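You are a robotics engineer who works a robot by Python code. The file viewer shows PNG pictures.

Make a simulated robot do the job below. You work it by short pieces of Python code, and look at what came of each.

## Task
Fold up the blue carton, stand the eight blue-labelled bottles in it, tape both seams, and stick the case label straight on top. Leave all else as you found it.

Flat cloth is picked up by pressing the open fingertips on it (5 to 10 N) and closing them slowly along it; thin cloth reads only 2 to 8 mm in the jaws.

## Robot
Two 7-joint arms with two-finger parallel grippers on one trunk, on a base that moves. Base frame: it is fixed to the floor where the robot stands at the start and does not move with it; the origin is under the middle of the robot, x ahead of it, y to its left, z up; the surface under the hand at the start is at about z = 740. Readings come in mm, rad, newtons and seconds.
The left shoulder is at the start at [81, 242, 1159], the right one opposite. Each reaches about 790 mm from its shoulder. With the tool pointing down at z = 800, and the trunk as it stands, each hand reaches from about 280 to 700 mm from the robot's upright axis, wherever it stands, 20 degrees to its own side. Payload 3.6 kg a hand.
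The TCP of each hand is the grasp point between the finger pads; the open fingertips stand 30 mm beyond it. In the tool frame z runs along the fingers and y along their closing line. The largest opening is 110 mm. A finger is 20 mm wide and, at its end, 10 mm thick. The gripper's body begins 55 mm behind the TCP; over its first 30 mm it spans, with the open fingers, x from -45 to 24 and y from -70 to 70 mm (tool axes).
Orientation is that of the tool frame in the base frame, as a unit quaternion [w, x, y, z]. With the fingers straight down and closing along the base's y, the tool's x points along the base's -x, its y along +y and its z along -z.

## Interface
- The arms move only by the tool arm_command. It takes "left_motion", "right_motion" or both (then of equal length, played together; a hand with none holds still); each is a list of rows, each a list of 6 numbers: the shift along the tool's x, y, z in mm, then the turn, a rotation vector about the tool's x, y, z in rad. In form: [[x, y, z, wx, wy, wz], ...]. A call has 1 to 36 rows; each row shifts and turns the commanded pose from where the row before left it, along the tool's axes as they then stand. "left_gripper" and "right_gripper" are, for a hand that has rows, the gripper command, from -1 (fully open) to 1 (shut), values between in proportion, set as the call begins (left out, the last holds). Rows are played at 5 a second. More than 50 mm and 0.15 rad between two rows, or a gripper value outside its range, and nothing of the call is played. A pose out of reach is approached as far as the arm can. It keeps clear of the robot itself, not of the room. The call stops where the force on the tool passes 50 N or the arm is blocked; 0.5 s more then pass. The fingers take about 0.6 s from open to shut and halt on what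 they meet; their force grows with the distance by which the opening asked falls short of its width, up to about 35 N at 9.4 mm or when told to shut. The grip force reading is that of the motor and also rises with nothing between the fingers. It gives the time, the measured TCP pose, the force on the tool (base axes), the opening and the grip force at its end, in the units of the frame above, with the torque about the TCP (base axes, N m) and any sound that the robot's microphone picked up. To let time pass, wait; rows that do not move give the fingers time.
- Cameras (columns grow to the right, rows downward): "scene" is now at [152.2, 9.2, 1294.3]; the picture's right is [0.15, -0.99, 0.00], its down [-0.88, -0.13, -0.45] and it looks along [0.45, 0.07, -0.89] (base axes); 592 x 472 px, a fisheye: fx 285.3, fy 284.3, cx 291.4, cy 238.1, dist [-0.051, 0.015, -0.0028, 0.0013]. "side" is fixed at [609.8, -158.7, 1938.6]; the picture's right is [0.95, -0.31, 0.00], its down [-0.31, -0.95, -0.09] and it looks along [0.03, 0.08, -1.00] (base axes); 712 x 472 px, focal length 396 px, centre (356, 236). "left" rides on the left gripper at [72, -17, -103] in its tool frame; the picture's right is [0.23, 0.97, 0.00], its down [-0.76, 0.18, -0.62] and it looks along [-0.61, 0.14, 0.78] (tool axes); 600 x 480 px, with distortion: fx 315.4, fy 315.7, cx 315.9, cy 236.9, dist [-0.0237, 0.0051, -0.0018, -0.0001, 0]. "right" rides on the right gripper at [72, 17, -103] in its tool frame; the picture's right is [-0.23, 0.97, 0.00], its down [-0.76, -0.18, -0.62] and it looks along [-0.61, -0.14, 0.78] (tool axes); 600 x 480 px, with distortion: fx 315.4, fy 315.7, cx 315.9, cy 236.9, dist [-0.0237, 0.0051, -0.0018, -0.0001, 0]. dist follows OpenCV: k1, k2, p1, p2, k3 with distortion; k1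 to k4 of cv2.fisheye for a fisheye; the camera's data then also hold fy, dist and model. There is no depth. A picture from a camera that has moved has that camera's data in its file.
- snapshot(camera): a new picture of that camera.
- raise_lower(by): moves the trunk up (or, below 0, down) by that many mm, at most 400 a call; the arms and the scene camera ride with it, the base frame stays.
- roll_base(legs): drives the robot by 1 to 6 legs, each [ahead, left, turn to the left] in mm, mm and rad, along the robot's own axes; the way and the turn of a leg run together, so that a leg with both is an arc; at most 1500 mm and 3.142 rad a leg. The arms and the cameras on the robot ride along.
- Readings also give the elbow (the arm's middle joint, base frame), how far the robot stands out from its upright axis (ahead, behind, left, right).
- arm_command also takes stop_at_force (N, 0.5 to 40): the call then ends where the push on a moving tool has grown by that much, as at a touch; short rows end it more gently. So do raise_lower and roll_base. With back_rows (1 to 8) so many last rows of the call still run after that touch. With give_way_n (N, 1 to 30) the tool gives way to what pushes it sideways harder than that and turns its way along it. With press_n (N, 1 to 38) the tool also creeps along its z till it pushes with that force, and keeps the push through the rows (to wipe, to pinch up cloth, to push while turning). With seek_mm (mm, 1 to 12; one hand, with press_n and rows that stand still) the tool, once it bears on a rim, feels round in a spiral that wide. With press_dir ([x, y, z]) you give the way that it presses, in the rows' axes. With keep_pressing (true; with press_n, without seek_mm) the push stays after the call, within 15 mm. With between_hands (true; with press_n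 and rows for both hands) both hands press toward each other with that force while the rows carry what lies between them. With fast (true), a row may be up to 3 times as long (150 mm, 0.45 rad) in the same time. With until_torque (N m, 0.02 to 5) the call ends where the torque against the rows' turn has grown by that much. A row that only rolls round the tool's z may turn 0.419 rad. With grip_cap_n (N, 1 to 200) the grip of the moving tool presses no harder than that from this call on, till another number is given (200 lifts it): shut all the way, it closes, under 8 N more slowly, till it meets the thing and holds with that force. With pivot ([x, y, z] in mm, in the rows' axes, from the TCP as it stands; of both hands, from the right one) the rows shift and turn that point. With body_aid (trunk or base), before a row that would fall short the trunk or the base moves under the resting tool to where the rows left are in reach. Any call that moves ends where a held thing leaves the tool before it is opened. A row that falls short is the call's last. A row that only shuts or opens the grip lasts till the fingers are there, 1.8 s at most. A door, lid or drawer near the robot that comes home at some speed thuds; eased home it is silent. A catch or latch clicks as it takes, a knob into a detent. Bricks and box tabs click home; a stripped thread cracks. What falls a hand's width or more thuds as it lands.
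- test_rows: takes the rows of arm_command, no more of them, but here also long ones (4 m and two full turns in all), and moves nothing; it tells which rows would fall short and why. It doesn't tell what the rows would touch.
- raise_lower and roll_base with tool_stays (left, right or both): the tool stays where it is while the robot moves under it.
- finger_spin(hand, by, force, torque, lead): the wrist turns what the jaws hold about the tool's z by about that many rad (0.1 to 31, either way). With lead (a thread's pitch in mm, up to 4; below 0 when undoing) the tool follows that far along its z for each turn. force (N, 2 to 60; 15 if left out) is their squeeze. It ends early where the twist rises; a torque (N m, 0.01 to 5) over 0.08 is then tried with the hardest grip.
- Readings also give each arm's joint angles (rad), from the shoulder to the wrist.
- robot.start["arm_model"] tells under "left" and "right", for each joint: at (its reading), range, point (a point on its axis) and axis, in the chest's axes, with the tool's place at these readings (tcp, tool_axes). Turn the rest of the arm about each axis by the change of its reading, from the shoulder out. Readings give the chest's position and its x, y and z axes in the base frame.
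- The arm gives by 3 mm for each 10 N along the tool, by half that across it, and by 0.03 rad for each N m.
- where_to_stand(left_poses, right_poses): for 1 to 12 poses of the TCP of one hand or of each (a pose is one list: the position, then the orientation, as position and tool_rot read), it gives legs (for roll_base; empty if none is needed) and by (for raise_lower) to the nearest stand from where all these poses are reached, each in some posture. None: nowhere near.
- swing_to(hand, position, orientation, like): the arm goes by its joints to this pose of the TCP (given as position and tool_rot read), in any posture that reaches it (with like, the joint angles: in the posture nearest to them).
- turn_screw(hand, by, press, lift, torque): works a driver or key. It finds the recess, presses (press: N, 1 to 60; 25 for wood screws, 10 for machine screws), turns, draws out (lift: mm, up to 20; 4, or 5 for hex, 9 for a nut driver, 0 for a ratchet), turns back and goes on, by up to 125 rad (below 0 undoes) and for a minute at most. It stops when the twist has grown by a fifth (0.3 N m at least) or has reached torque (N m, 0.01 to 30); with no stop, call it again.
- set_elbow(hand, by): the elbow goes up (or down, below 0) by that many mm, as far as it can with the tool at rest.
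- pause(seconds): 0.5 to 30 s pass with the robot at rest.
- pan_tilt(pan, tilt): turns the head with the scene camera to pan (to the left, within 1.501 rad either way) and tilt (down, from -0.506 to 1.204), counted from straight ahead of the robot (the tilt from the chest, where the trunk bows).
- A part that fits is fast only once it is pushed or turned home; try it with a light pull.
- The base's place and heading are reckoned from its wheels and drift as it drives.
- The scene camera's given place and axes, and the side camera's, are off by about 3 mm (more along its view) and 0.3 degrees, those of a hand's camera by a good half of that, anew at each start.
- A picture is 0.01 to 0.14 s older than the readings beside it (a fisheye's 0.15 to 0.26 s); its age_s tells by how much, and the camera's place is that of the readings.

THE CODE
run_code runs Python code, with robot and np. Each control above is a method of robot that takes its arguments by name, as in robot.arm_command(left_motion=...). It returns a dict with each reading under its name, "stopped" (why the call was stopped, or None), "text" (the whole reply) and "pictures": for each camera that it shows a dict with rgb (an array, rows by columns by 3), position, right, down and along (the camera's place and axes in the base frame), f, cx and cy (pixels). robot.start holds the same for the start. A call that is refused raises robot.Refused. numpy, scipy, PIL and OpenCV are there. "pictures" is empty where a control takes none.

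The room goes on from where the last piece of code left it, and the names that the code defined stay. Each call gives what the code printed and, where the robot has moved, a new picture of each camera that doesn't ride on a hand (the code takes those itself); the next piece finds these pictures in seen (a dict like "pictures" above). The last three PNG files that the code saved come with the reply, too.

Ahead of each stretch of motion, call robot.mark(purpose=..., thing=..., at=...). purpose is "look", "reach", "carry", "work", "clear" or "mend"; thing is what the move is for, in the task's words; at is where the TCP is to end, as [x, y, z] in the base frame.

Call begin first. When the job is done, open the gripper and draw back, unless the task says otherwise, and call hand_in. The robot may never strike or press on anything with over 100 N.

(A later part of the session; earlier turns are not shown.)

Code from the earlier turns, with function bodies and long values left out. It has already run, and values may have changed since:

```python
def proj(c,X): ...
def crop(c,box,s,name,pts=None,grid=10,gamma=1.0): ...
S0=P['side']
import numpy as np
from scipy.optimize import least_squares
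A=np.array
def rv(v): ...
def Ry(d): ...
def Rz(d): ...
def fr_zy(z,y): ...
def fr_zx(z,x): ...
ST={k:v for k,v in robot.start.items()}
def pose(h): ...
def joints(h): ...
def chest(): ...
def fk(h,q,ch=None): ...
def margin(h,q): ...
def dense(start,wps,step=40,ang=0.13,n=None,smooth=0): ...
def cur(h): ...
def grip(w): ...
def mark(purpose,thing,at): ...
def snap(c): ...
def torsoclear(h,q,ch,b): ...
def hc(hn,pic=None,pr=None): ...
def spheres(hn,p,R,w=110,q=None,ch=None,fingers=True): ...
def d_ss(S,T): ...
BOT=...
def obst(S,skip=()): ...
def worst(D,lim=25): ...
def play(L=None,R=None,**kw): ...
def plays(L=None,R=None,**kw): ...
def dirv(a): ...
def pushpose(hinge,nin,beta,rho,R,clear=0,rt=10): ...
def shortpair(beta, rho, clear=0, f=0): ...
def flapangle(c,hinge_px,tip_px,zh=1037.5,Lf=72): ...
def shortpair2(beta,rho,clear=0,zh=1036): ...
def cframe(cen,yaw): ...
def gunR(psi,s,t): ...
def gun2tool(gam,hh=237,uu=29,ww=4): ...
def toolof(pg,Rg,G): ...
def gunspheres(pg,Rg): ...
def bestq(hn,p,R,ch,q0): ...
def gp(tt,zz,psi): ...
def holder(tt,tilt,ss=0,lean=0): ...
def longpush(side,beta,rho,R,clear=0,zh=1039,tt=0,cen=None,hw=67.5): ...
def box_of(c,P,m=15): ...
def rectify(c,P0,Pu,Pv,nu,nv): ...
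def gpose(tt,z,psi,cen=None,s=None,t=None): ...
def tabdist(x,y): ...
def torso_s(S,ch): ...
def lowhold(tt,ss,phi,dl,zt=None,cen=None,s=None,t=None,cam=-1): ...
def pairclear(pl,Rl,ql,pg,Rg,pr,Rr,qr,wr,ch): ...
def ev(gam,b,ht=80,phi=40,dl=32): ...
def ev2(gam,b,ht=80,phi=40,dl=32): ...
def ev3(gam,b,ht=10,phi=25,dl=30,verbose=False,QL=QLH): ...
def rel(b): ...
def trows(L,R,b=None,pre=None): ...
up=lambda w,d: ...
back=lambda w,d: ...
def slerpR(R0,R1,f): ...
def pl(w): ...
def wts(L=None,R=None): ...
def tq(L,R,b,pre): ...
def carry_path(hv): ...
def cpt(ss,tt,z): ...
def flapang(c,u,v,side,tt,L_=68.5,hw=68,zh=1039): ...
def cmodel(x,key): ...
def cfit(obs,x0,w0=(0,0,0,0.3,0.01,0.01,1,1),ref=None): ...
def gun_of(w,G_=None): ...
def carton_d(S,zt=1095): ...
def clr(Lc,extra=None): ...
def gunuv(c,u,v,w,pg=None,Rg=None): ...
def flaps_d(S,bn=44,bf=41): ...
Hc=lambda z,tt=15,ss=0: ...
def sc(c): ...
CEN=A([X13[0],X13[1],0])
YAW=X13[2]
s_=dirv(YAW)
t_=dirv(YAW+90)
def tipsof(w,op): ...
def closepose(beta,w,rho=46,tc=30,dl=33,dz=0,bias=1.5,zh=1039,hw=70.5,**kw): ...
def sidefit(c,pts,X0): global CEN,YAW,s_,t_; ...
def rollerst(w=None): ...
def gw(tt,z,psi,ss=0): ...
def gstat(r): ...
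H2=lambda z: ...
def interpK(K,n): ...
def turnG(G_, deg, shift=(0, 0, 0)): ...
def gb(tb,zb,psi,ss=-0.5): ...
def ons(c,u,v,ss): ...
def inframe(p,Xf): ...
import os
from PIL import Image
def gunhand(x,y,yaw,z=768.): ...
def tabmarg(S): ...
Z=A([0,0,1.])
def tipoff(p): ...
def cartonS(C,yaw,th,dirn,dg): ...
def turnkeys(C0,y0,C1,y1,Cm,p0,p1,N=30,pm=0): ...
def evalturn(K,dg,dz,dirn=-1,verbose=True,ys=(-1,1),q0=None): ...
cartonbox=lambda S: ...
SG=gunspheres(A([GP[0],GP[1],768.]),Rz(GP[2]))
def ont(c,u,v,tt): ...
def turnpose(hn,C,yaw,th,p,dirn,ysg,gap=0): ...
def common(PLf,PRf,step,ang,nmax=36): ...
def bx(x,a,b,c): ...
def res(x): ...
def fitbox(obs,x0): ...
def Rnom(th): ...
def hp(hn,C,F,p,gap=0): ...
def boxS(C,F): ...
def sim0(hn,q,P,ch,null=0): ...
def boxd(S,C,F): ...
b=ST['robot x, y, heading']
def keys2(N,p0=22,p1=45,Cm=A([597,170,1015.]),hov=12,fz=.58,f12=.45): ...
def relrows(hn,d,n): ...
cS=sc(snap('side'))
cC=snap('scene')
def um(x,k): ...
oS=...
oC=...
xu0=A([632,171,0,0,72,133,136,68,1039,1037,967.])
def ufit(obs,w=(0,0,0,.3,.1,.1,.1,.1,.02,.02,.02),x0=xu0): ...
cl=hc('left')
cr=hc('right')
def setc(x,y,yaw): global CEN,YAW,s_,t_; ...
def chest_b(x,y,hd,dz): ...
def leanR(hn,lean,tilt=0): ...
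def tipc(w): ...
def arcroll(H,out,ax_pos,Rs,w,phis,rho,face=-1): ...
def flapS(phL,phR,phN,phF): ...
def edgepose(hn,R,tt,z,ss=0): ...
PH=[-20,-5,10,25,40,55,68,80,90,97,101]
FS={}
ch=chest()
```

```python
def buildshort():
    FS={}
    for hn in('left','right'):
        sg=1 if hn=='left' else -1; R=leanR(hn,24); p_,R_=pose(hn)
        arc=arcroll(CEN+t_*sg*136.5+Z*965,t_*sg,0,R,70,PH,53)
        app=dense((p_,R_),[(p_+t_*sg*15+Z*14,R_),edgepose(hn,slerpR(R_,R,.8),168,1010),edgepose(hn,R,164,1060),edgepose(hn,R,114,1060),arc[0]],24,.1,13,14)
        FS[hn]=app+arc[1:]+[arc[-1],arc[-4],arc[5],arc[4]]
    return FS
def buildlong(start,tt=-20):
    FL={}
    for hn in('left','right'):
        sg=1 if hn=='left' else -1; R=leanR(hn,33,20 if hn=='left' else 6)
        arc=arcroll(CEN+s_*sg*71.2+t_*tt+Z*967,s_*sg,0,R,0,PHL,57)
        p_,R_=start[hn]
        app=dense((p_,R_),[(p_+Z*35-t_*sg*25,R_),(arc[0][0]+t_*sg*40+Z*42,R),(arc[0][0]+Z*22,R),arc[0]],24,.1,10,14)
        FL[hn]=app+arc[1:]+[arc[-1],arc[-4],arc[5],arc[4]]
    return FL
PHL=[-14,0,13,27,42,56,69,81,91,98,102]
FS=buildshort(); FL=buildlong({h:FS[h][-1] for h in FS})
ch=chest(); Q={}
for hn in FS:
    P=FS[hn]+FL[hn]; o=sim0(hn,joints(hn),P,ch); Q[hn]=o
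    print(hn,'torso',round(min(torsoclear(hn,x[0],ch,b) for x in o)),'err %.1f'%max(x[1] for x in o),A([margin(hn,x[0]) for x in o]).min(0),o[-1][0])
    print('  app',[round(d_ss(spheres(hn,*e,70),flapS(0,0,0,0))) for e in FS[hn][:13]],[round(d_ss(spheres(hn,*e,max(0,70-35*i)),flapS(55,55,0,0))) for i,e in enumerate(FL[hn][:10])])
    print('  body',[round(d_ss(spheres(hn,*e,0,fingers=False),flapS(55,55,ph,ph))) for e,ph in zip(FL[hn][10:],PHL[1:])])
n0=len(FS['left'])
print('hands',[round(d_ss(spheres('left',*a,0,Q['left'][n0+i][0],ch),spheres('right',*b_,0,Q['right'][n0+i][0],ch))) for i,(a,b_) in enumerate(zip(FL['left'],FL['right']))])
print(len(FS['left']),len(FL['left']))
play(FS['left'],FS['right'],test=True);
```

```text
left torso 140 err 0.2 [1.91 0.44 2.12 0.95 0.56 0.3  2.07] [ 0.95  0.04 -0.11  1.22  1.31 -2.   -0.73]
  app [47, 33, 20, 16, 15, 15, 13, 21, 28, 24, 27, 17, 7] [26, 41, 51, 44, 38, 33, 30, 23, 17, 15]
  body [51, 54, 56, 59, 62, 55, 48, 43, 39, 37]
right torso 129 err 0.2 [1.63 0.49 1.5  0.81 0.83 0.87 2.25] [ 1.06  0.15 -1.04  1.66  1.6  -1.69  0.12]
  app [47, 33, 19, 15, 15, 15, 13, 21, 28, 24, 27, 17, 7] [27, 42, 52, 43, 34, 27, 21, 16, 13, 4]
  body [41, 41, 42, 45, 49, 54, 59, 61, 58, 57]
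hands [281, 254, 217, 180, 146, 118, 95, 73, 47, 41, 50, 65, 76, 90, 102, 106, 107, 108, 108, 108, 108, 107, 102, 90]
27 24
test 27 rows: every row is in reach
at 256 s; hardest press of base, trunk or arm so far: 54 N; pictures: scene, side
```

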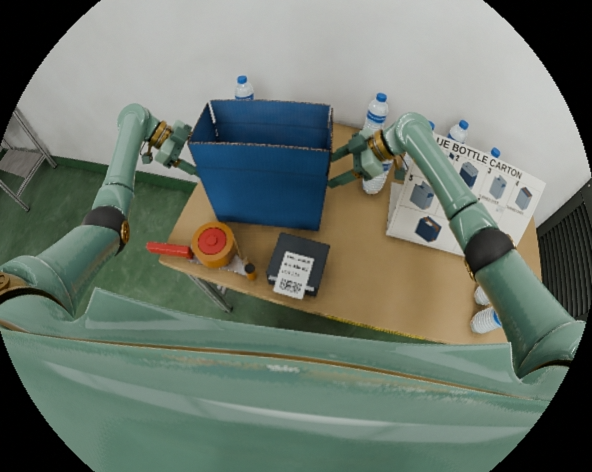

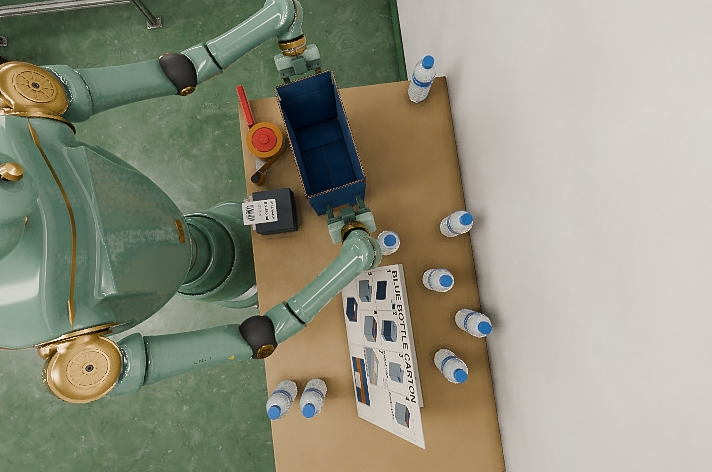

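```python
mark('work','blue carton',FS['left'][-1][0])
r=plays(FS['left'],FS['right'])
cS=sc(snap('side')); crop(cS,(250,30,400,250),5,'a.png',grid=10)
```

```text
test 27 rows: every row is in reach
t 262.0 stopped: None left joints allow a turn about the tool's z of: [2.967, -3.665] right joints allow a turn about the tool's z of: [3.316, -2.967] hardest press of base, trunk or arm so far: 54 N stops so far: 2, the hardest at 52 N
  left [630.4, 344.4, 1039.1] F [0.6, -0.1, 0.3] T [0.01, -0.01, -0.01] open 69.4 0.1 q [ 0.95  0.63 -0.42  1.36  2.13 -2.38 -0.27]
  right [622.1, -1.6, 1037.8] F [0.9, 0.3, 0.7] T [0.01, 0.01, 0.0] open 70.3 0.0 q [ 1.21  0.3  -0.96  1.33  1.92 -1.91 -0.13]
   err left [1.59 0.47 1.27] 0.003
   err right [-2.49  0.33 -0.03] 0.005
at 262 s; hardest press of base, trunk or arm so far: 54 N; pictures: scene, side, a.png
```

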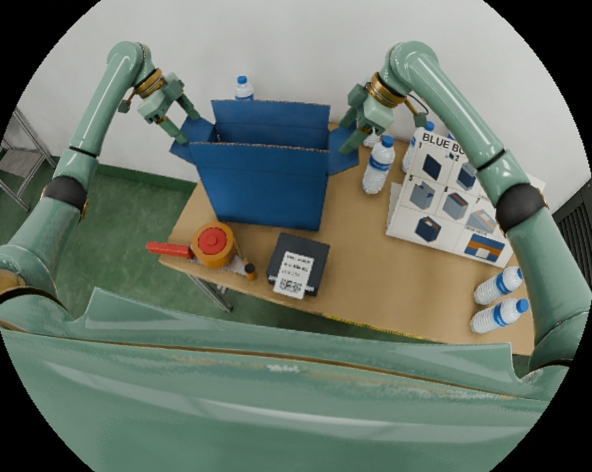

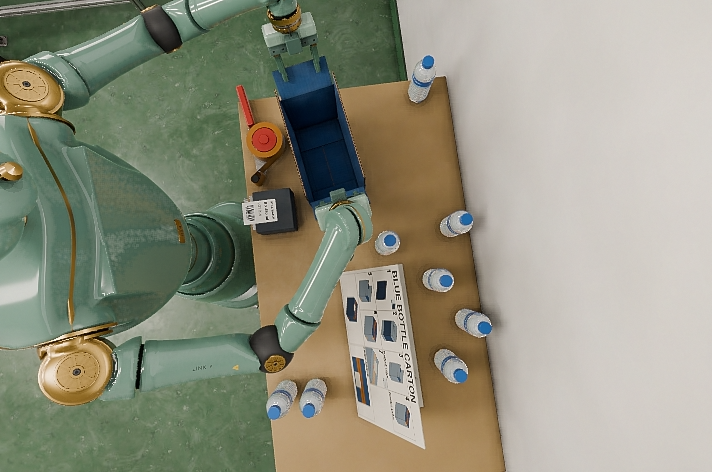

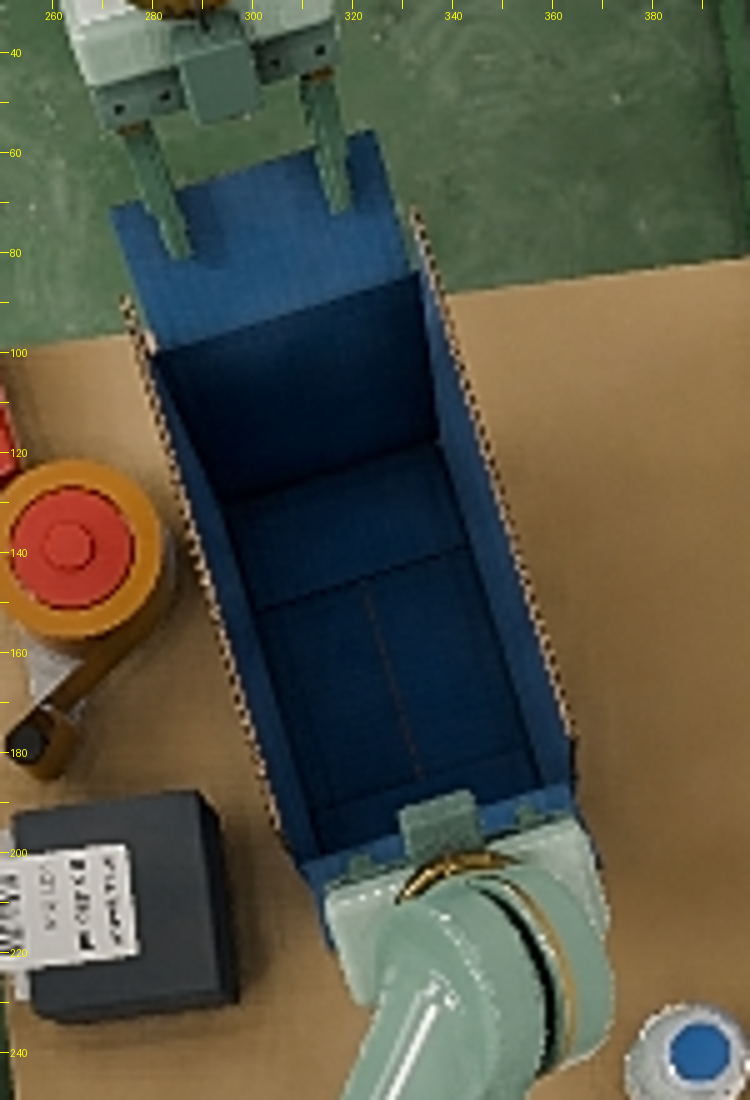

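```python
FL=buildlong({h:cur(h) for h in FS})
mark('work','blue carton',FL['left'][-1][0])
r=plays(FL['left'],FL['right'],lg=grip(2),rg=grip(2))
cS=sc(snap('side')); crop(cS,(240,30,410,250),5,'a.png',grid=10)
```

```text
test 24 rows: every row is in reach
t 267.3 stopped: None left joints allow a turn about the tool's z of: [2.269, -4.014] right joints allow a turn about the tool's z of: [2.793, -3.142] hardest press of base, trunk or arm so far: 54 N stops so far: 2, the hardest at 52 N
  left [716.9, 165.4, 1035.8] F [-0.1, 0.1, -0.5] T [-0.04, 0.01, 0.01] open 0.0 24.2 q [ 0.97  0.14 -0.28  1.22  1.42 -1.89 -0.7 ]
  right [531.1, 134.7, 1033.4] F [-0.4, -0.1, 0.3] T [0.0, 0.03, -0.02] open 0.0 25.3 q [ 1.06  0.15 -1.04  1.68  1.59 -1.68  0.13]
   err left [ 1.33 -0.85  0.18] 0.003
   err right [-0.1  -1.12 -0.48] 0.004
at 267 s; hardest press of base, trunk or arm so far: 54 N; pictures: scene, side, a.png
```

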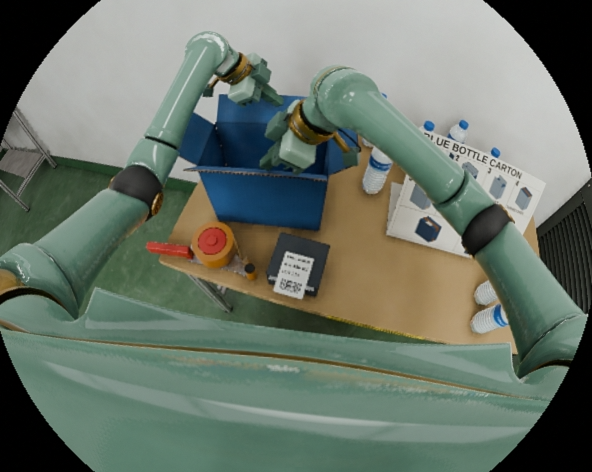

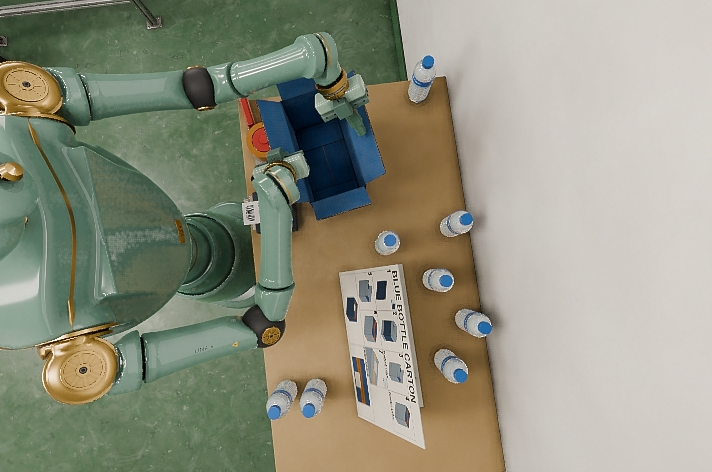

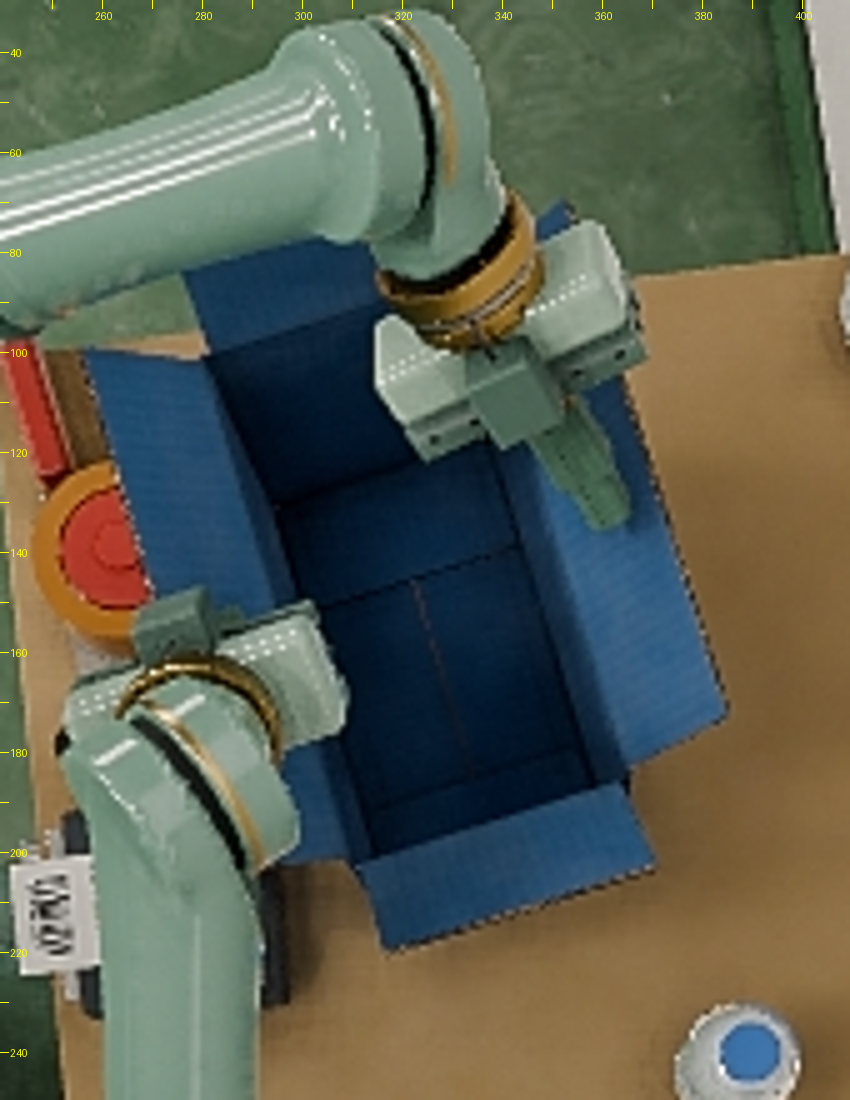

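```python
print(robot.start['stands out'], os.listdir('pics')[:10], len(os.listdir('pics')))
crop(S0,(0,0,360,472),3,'a.png',grid=40,gamma=0.7)
crop(cS,(0,0,360,472),3,'b.png',grid=40,gamma=0.7)
cl=hc('left'); cr=hc('right')
Image.fromarray(np.concatenate([cl['rgb'],cr['rgb']],1)).resize((1800,720),Image.LANCZOS).save('c.png')
print(tabdist(82,68),tabdist(55,-46))
```

```text
[499.0, 270.0, 555.0, 411.0] ['294_right.json', '220_scene.json', '001_scene.png', '308_scene.json', '124_side.json', '090_right.png', '513_scene.png', '345_side.png', '162_left.png', '107_side.json'] 830
(np.float64(259.7292839940071), np.float64(919.7292839940071)) (np.float64(264.8895699009091), np.float64(924.8895699009091))
at 267 s; hardest press of base, trunk or arm so far: 54 N; pictures: a.png, b.png, c.png
```

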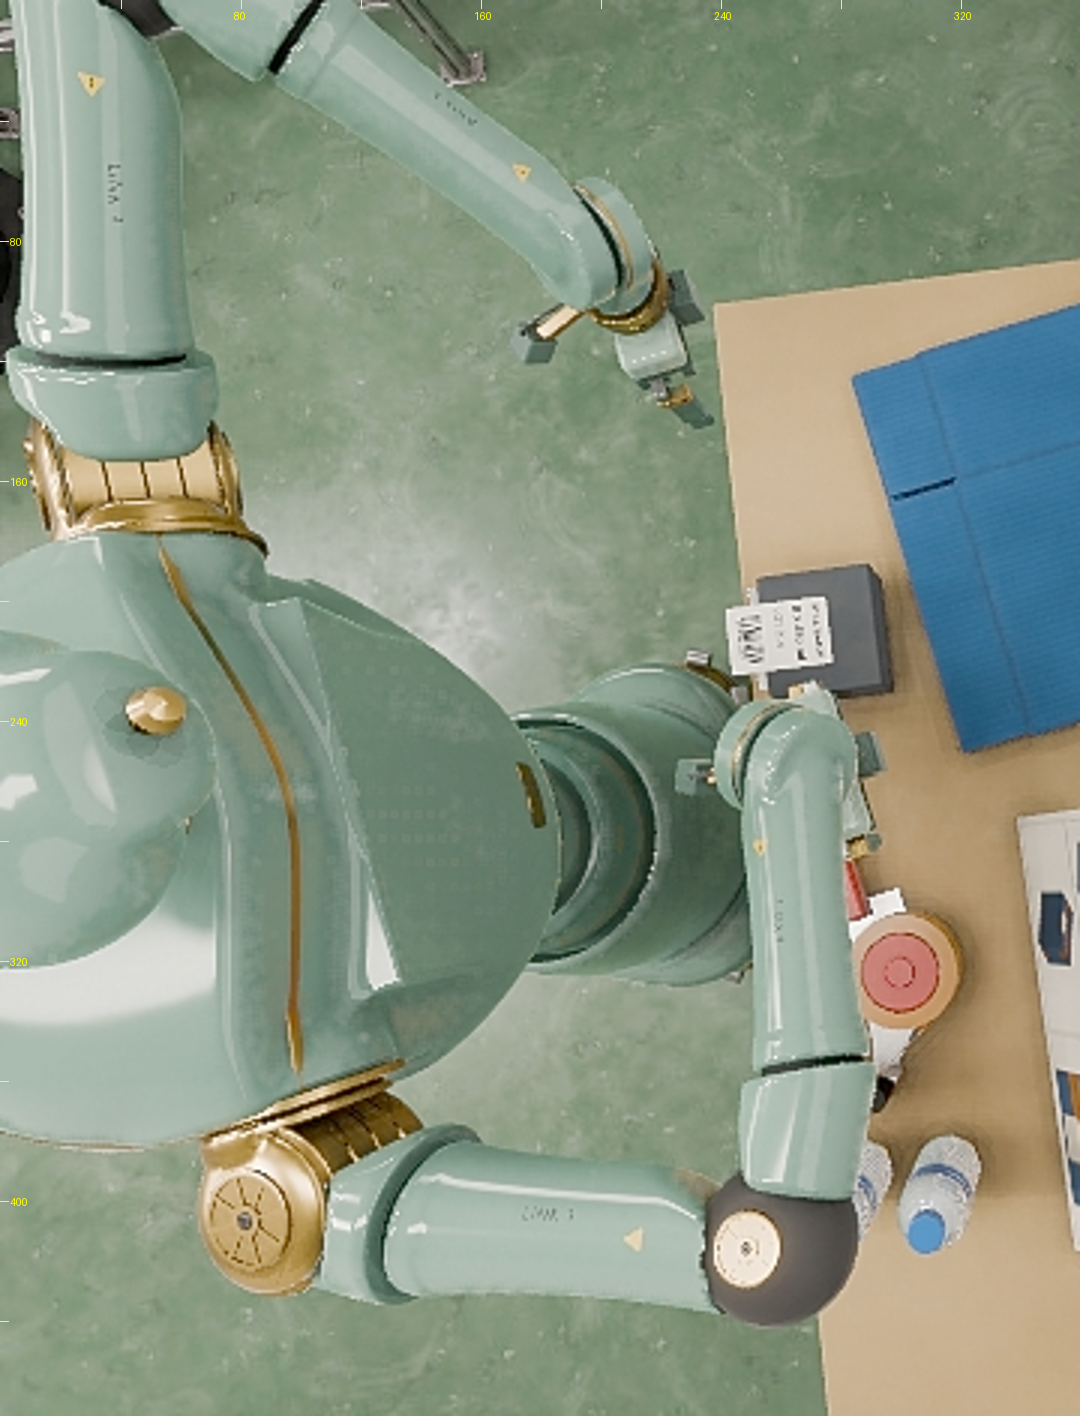

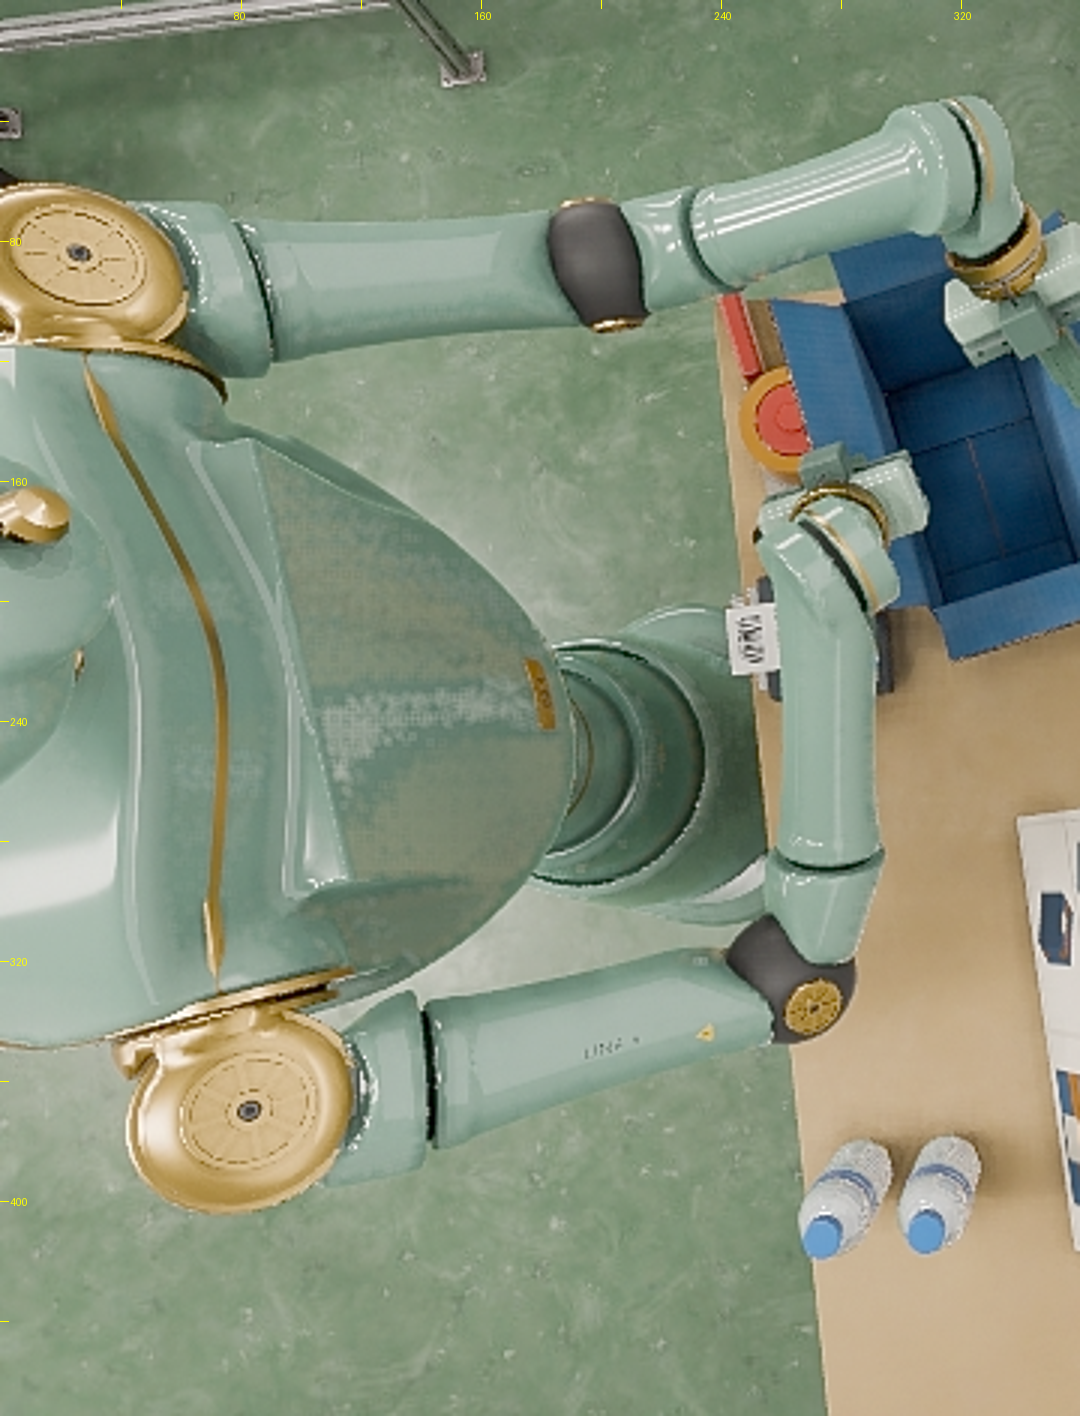

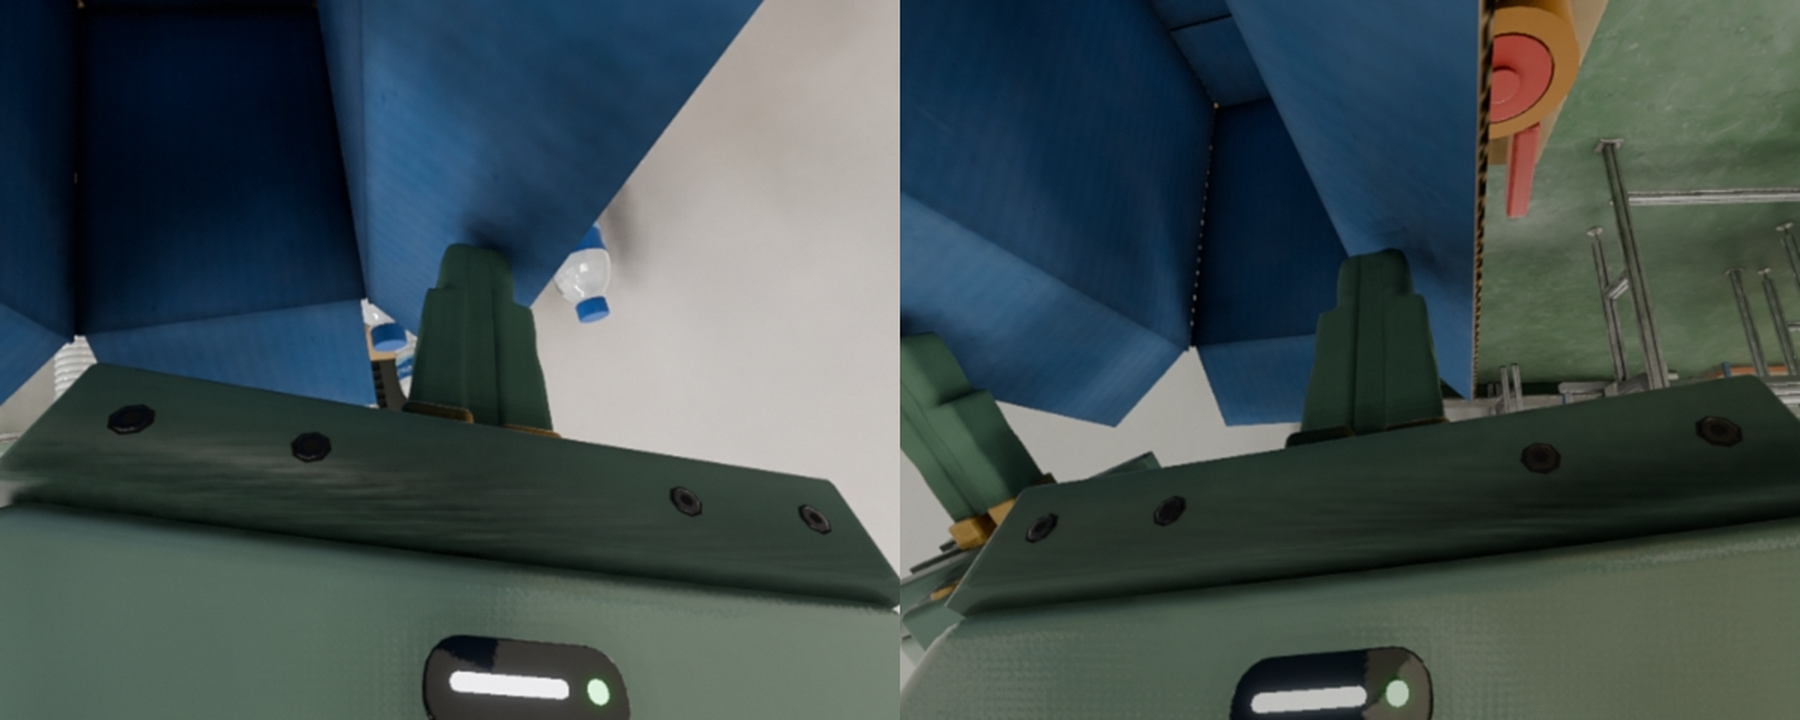

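```python
cC=snap('scene')
import cv2
def capblob(c,P,rad=9):
    u,v=proj(c,A(P,float))[0]; im=c['rgb'].astype(float); k=6
    x0,y0=int(u)-rad,int(v)-rad; sub=im[y0:y0+2*rad+1,x0:x0+2*rad+1]
    return sub,x0,y0
tiles=[]
for k,v in BOT.items():
    row=[]
    for c in(cS,cC):
        u,vv=proj(c,A([v[0],v[1],940.]))[0]; x0,y0=int(round(u))-14,int(round(vv))-14
        t=np.array(Image.fromarray(c['rgb']).crop((x0,y0,x0+29,y0+29)).resize((29*7,29*7),Image.BICUBIC))
        for a in np.linspace(0,2*np.pi,24):
            uu,v2=proj(c,A([v[0]+15.5*np.cos(a),v[1]+15.5*np.sin(a),940.]))[0]
            cv2.circle(t,(int((uu-x0+.5)*7),int((v2-y0+.5)*7)),1,(255,0,0),-1)
        cv2.putText(t,k,(2,14),0,.5,(255,255,0),1); row.append(t)
    tiles.append(np.concatenate(row,0))
Image.fromarray(np.concatenate(tiles,1)).save('a.png')
for nm,(u,v),H,out in(('near',(256.3,99.2),CEN-s_*71.2+t_*133+Z*967,-s_),('far',(385.2,172.6),CEN+s_*71.2-t_*133+Z*967,s_),('right',(317,220),CEN-s_*66-t_*136.5+Z*965,-t_),('right2',(370.8,202.6),CEN+s_*66-t_*136.5+Z*965,-t_)):
    e=[(np.linalg.norm(proj(cS,H+A([-2.8,-3.8,0])+71*(out*np.sin(np.radians(a))+Z*np.cos(np.radians(a))))[0]-A([u,v])),a) for a in range(20,90)]
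    print(nm,min(e))
```

```text
near (np.float64(0.39803812256342164), 45)
far (np.float64(0.6626446926462897), 44)
right (np.float64(0.05879487512573995), 50)
right2 (np.float64(0.6916015005727254), 48)
at 267 s; hardest press of base, trunk or arm so far: 54 N; pictures: a.png
```

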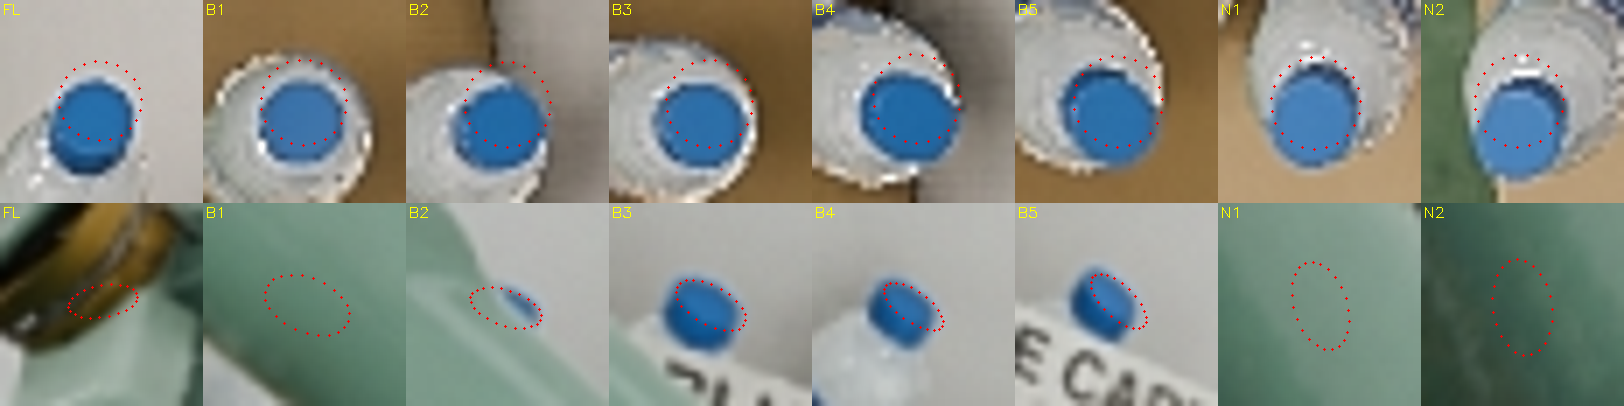

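```python
BOT['N2']=(314,-421)
def gR(az,tilt=0):
    d=dirv(az) if False else A([np.cos(np.radians(az)),np.sin(np.radians(az)),0]); a=np.radians(tilt)
    return fr_zx(d*np.sin(a)-Z*np.cos(a),-d*np.cos(a)-Z*np.sin(a))
CAPZ=940.; DEP=7.5   # cap's mid height below its top
def capgrip(xy,ztop,az,tilt):
    """the pad point 8 mm behind the fingertip sits on the cap's axis, DEP below its top"""
    R=gR(az,tilt); return A([xy[0],xy[1],ztop-DEP])-R[:,2]*22.5,R
def botS(xy,ztop): return A([[xy[0],xy[1],ztop-200+h,r] for h,r in((30,32),(55,32),(80,32),(105,32),(130,32),(160,25),(188,16))])
def heldS(P): 
    c=P[0]+P[1][:,2]*22.5; return botS(c[:2],c[2]+DEP)
def slot(a,bb): return (CEN+s_*a+t_*bb)[:2]
FLAP=lambda: flapS(49,49,45,45)
def obs_load(S,gone):
    D=obst(S,tuple(gone)+('gun',)); D['gun']=d_ss(S,SG); D['flap']=d_ss(S,FLAP()); return D
def cycle(start,hn,name,sl,azp,azs,tilt,via=(),pre=()):
    xy=BOT[name]; Pg=capgrip(xy,CAPZ,azp,tilt); Ps=capgrip(slot(*sl),CAPZ+5,azs,tilt)
    p_,R_=start
    W1=[(np.r_[p_[:2],max(p_[2]+25,1068)],R_)]+list(pre)+[up(Pg,100 if not pre else 70),up(Pg,35)]
    E1=dense(start,W1,45,.14,None,45); E2=dense(E1[-1],[Pg],15,.1)
    W3=[up(Pg,25)]+[capgrip(v[:2],v[2],azp+(azs-azp)*v[3],tilt) for v in via]+[up(Ps,285),up(Ps,250)]
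    E3=dense(Pg,W3,42,.14,None,50); E4=dense(E3[-1],[Ps],25,.1)
    return E1,E2,E3,E4
def evalcycle(hn,q,E,ch,bb,name,gone):
    E1,E2,E3,E4=E; P=E1+E2+E3+E4; o=sim0(hn,q,P,ch); Q=A([x[0] for x in o]); D={}; Db={}
    for i,(pp,x) in enumerate(zip(P,o)):
        for k,v in obs_load(spheres(hn,*pp,44,x[0],ch),gone+[name]).items(): D[k]=min(D.get(k,1e9),v)
        if len(E1)+len(E2)<i<len(P)-len(E4)-2:
            for k,v in obs_load(heldS(pp),gone+[name,'table']).items(): Db[k]=min(Db.get(k,1e9),v)
    ip=len(E1)+len(E2)-1
    print(name,[len(e) for e in E],'err %.1f'%max(x[1] for x in o),'mm',A([margin(hn,x) for x in Q]).min(0),'q4min %.2f'%Q[:,3].min(),'jump %.2f'%np.abs(np.diff(Q,axis=0)).max(),'torso',round(min(torsoclear(hn,x,ch,bb) for x in Q)),'arm',worst(D,40),'bottle',worst(Db,40))
    print('     pick',Q[ip],fk(hn,Q[ip],ch)[2][3].round(),'place',Q[-1],fk(hn,Q[-1],ch)[2][3].round())
    return Q[-1],P[-1]
ch=chest(); b=ST['robot x, y, heading']
print(chest_b(*b,96.3),ch)
q=joints('right'); P=cur('right'); gone=[]
for name,sl,azp,azs,tilt,via,pre in(('N2',(-34,-101),0,45,0,[(380,-330,1150,.2),(500,-90,1240,.7)],[(A([440,-80,1090.]),gR(50,10))]),
    ('B1',(34,-101),25,45,14,[(705,-100,1130,.1),(690,-40,1235,.5)],[]),
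    ('N1',(-34,-34),0,30,0,[(430,-340,1150,.2),(520,-80,1240,.7)],[(A([500,-100,1085.]),gR(25,5))])):
    E=cycle(P,'right',name,sl,azp,azs,tilt,via,pre); q,P=evalcycle('right',q,E,ch,b,name,gone); gone.append(name)
qR_end,PR_end=q,P
```

```text
(array([ 114.5 ,   66.74, 1258.7 ]), array([[ 0.99,  0.04,  0.09],
       [-0.04,  1.  , -0.  ],
       [-0.09,  0.  ,  1.  ]])) (array([ 115.7,   64.6, 1259.6]), array([[ 0.99,  0.04,  0.09],
       [-0.04,  1.  , -0.  ],
       [-0.09,  0.  ,  1.  ]]))
N2 [16, 3, 18, 10] err 0.2 mm [1.05 0.34 1.05 0.04 0.02 0.27 1.29] q4min 1.06 jump 0.28 torso 123 arm {'flap': 4} bottle {'N1': 15, 'flap': 22}
     pick [ 1.07  1.83 -1.51  2.19  1.73 -1.26  0.72] [  71. -485. 1288.] place [ 1.12 -0.07 -1.03  1.12  1.61 -2.21  0.92] [ 400. -144. 1112.]
B1 [9, 3, 11, 10] err 0.1 mm [1.32 0.28 1.55 0.89 0.86 0.3  1.84] q4min 0.92 jump 0.15 torso 120 arm {'card': 1, 'flap': -1} bottle {'card': 34, 'flap': 9}
     pick [ 1.1   0.2  -0.75  0.98  1.29 -1.81  0.55] [ 397. -233. 1112.] place [ 1.08 -0.08 -0.85  1.01  1.27 -1.87  0.53] [ 397. -143. 1105.]
N1 [17, 3, 19, 10] err 317.3 mm [0.02 0.02 0.99 0.33 0.1  0.29 1.25] q4min 1.07 jump 0.54 torso 127 arm {'flap': 11} bottle {'flap': 27}
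     pick [ 0.17  1.66 -0.53  1.9   1.87 -1.32  0.65] [ 136. -491. 1272.] place [-1.13  2.55  1.12  1.53  2.07 -1.24  1.25] [ 380. -342. 1339.]
at 267 s; hardest press of base, trunk or arm so far: 54 N; pictures: none, as the robot has not moved
```

```python
def evalcycle(hn,q,E,ch,bb,name,gone,verbose=False):
    E1,E2,E3,E4=E; P=E1+E2+E3+E4; o=sim0(hn,q,P,ch); Q=A([x[0] for x in o]); D={}; Db={}
    for i,(pp,x) in enumerate(zip(P,o)):
        for k,v in obs_load(spheres(hn,*pp,44,x[0],ch),gone+[name]).items():
            if v<D.get(k,(1e9,))[0]: D[k]=(round(v),i)
        if len(E1)+len(E2)<i<len(P)-len(E4)-2:
            for k,v in obs_load(heldS(pp),gone+[name,'table']).items():
                if v<Db.get(k,(1e9,))[0]: Db[k]=(round(v),i)
        if verbose: print('    ',i,pp[0].round(),x[0],fk(hn,x[0],ch)[2][3].round())
    ip=len(E1)+len(E2)-1
    print(name,[len(e) for e in E],'err %.1f'%max(x[1] for x in o),'mm',A([margin(hn,x) for x in Q]).min(0),'q4min %.2f'%Q[:,3].min(),'jump %.2f'%np.abs(np.diff(Q,axis=0)).max(),'torso',round(min(torsoclear(hn,x,ch,bb) for x in Q)),'arm',{k:v for k,v in D.items() if v[0]<40},'bottle',{k:v for k,v in Db.items() if v[0]<40})
    print('     pick',Q[ip],fk(hn,Q[ip],ch)[2][3].round(),'place',Q[-1],fk(hn,Q[-1],ch)[2][3].round())
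    return Q[-1],P[-1]
def cycle(start,hn,name,sl,azp,azs,tilt,via=(),pre=(),hov=35):
    xy=BOT[name]; Pg=capgrip(xy,CAPZ,azp,tilt); Ps=capgrip(slot(*sl),CAPZ+5,azs,tilt)
    p_,R_=start
    W1=[(np.r_[p_[:2],max(p_[2]+30,1072)],R_)]+list(pre)+[up(Pg,85),up(Pg,hov)]
    E1=dense(start,W1,45,.14,None,45); E2=dense(E1[-1],[Pg],15,.1)
    W3=[up(Pg,22)]+[capgrip(v[:2],v[2],azp+(azs-azp)*v[3],tilt) for v in via]+[up(Ps,292),up(Ps,250)]
    E3=dense(Pg,W3,42,.14,None,45); E4=dense(E3[-1],[Ps],25,.1)
    return E1,E2,E3,E4
for azp in(-20,10,40):
  print('azp',azp)
  q=joints('right'); P=cur('right'); gone=[]
  for name,sl,azs,tilt,via,pre in(('N2',(-34,-101),45,0,[(345,-335,985,.15),(450,-170,1110,.55),(530,-30,1232,.85)],[(A([470,-60,1085.]),gR(55+azp/3,10)),(A([400,-270,1070.]),gR(15+azp*.7,2))]),
    ('N1',(-34,-34),35,7,[(415,-360,1000,.15),(470,-180,1120,.55),(535,-20,1235,.85)],[(A([500,-100,1085.]),gR(30+azp/3,3))])):
    E=cycle(P,'right',name,sl,azp,azs,tilt,via,pre); q,P=evalcycle('right',q,E,ch,b,name,gone); gone.append(name)
```

```text
azp -20
N2 [18, 3, 17, 10] err 0.1 mm [1.05 0.37 0.91 0.12 0.15 0.37 1.31] q4min 1.06 jump 0.22 torso 138 arm {'flap': (4, 47)} bottle {'N1': (37, 22), 'flap': (20, 33)}
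     pick [ 1.25  1.83 -1.66  2.19  1.73 -1.32  1.08] [  64. -485. 1276.] place [ 1.21 -0.02 -1.2   1.12  1.71 -2.08  0.9 ] [ 412. -156. 1133.]
N1 [17, 3, 19, 10] err 0.2 mm [1.16 0.19 1.3  0.24 0.26 0.36 1.15] q4min 0.98 jump 0.19 torso 104 arm {'flap': (5, 48)} bottle {'flap': (21, 33)}
     pick [ 0.9   1.68 -1.26  2.    1.7  -1.22  1.04] [ 113. -491. 1269.] place [ 1.15 -0.17 -1.12  1.05  1.46 -1.97  1.04] [ 399. -109. 1122.]
azp 10
N2 [16, 3, 17, 10] err 0.1 mm [1.05 0.38 0.97 0.12 0.15 0.39 1.49] q4min 1.06 jump 0.22 torso 142 arm {'flap': (4, 45)} bottle {'N1': (37, 20), 'flap': (20, 31)}
     pick [ 1.17  1.83 -1.59  2.19  1.73 -1.29  0.55] [  67. -485. 1281.] place [ 1.24 -0.01 -1.25  1.12  1.73 -2.04  0.9 ] [ 414. -158. 1139.]
N1 [17, 3, 19, 10] err 0.2 mm [1.14 0.21 1.31 0.25 0.27 0.42 1.33] q4min 0.98 jump 0.19 torso 111 arm {'flap': (5, 48)} bottle {'flap': (21, 33)}
     pick [ 0.84  1.7  -1.21  1.96  1.78 -1.16  0.41] [ 112. -491. 1274.] place [ 1.2  -0.16 -1.2   1.05  1.52 -1.92  1.05] [ 405. -114. 1132.]
azp 40
N2 [16, 3, 17, 10] err 0.1 mm [1.04 0.38 1.03 0.12 0.15 0.43 1.64] q4min 1.06 jump 0.20 torso 145 arm {'N1': (34, 18), 'flap': (4, 45)} bottle {'N1': (37, 20), 'flap': (20, 31)}
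     pick [ 1.1   1.83 -1.54  2.19  1.73 -1.27  0.02] [  69. -485. 1286.] place [ 1.27 -0.   -1.3   1.12  1.76 -1.99  0.89] [ 417. -161. 1146.]
N1 [17, 3, 19, 10] err 0.2 mm [1.11 0.23 1.27 0.28 0.28 0.49 1.47] q4min 0.98 jump 0.21 torso 119 arm {'flap': (5, 48)} bottle {'flap': (21, 33)}
     pick [ 0.81  1.68 -1.18  1.91  1.89 -1.18 -0.19] [ 115. -491. 1272.] place [ 1.25 -0.14 -1.3   1.05  1.59 -1.85  1.05] [ 411. -119. 1144.]
at 267 s; hardest press of base, trunk or arm so far: 54 N; pictures: none, as the robot has not moved
```

```python
E=cycle(cur('right'),'right','N2',(-34,-101),25,45,0,[(345,-335,985,.15),(450,-170,1110,.55),(530,-30,1232,.85)],[(A([470,-60,1088.]),gR(63,10)),(A([400,-270,1070.]),gR(33,2))],hov=40)
pL,RL=cur('left'); WLw=[(pL+A([-15,15,40]),RL),(A([610,330,1095.]),slerpR(RL,gR(35,12),.45)),(A([490,490,1095.]),gR(35,12))]
N=max(len(E[0]),len(dense(cur('left'),WLw,45,.14)))
EL=dense(cur('left'),WLw,45,.14,N,40); print(N,len(E[0]))
ER=E[0]+[E[0][-1]]*(N-len(E[0]))
o=sim0('left',joints('left'),EL,ch); print(o[-1][0],A([margin('left',x[0]) for x in o]).min(0),min(torsoclear('left',x[0],ch,b) for x in o))
print([round(d_ss(spheres('left',*e,min(50,20*i)),FLAP())) for i,e in enumerate(EL)]); print([round(d_ss(spheres('right',*e,min(50,20*i)),FLAP())) for i,e in enumerate(ER)])
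mark('reach','blue-labelled bottle',E[1][-1][0])
r=plays(EL,ER,lg=grip(50),rg=grip(50))
cr=hc('right'); Image.fromarray(cr['rgb']).resize((1500,1200),Image.LANCZOS).save('a.png')
```

```text
18 16
[ 0.55  1.35 -0.26  2.09  2.09 -2.22  1.97] [1.7  0.6  2.29 0.41 0.77 0.54 1.03] 172.517409649406
[38, 50, 55, 62, 73, 83, 69, 59, 55, 56, 55, 52, 53, 60, 72, 88, 105, 124]
[23, 26, 35, 49, 65, 94, 132, 174, 208, 244, 282, 320, 358, 395, 419, 424, 424, 424]
test 18 rows: every row is in reach
t 271.3 stopped: None left joints allow a turn about the tool's z of: [5.236, -1.047] right joints allow a turn about the tool's z of: [2.618, -3.316] hardest press of base, trunk or arm so far: 54 N stops so far: 2, the hardest at 52 N
  left [490.4, 490.4, 1096.0] F [-0.4, -0.1, -1.6] T [0.04, 0.01, -0.01] open 50.3 0.1 q [ 0.62  1.37 -0.33  2.08  2.09 -2.2   1.97]
  right [311.6, -421.5, 992.8] F [0.2, -0.1, -0.5] T [0.0, 0.03, -0.02] open 50.4 0.0 q [ 1.2   1.9  -1.48  2.23  1.87 -1.42  0.29]
   err left [0.4 0.4 1. ] 0.004
   err right [-2.4 -0.5 -2.2] 0.006
at 271 s; hardest press of base, trunk or arm so far: 54 N; pictures: scene, side, a.png
```

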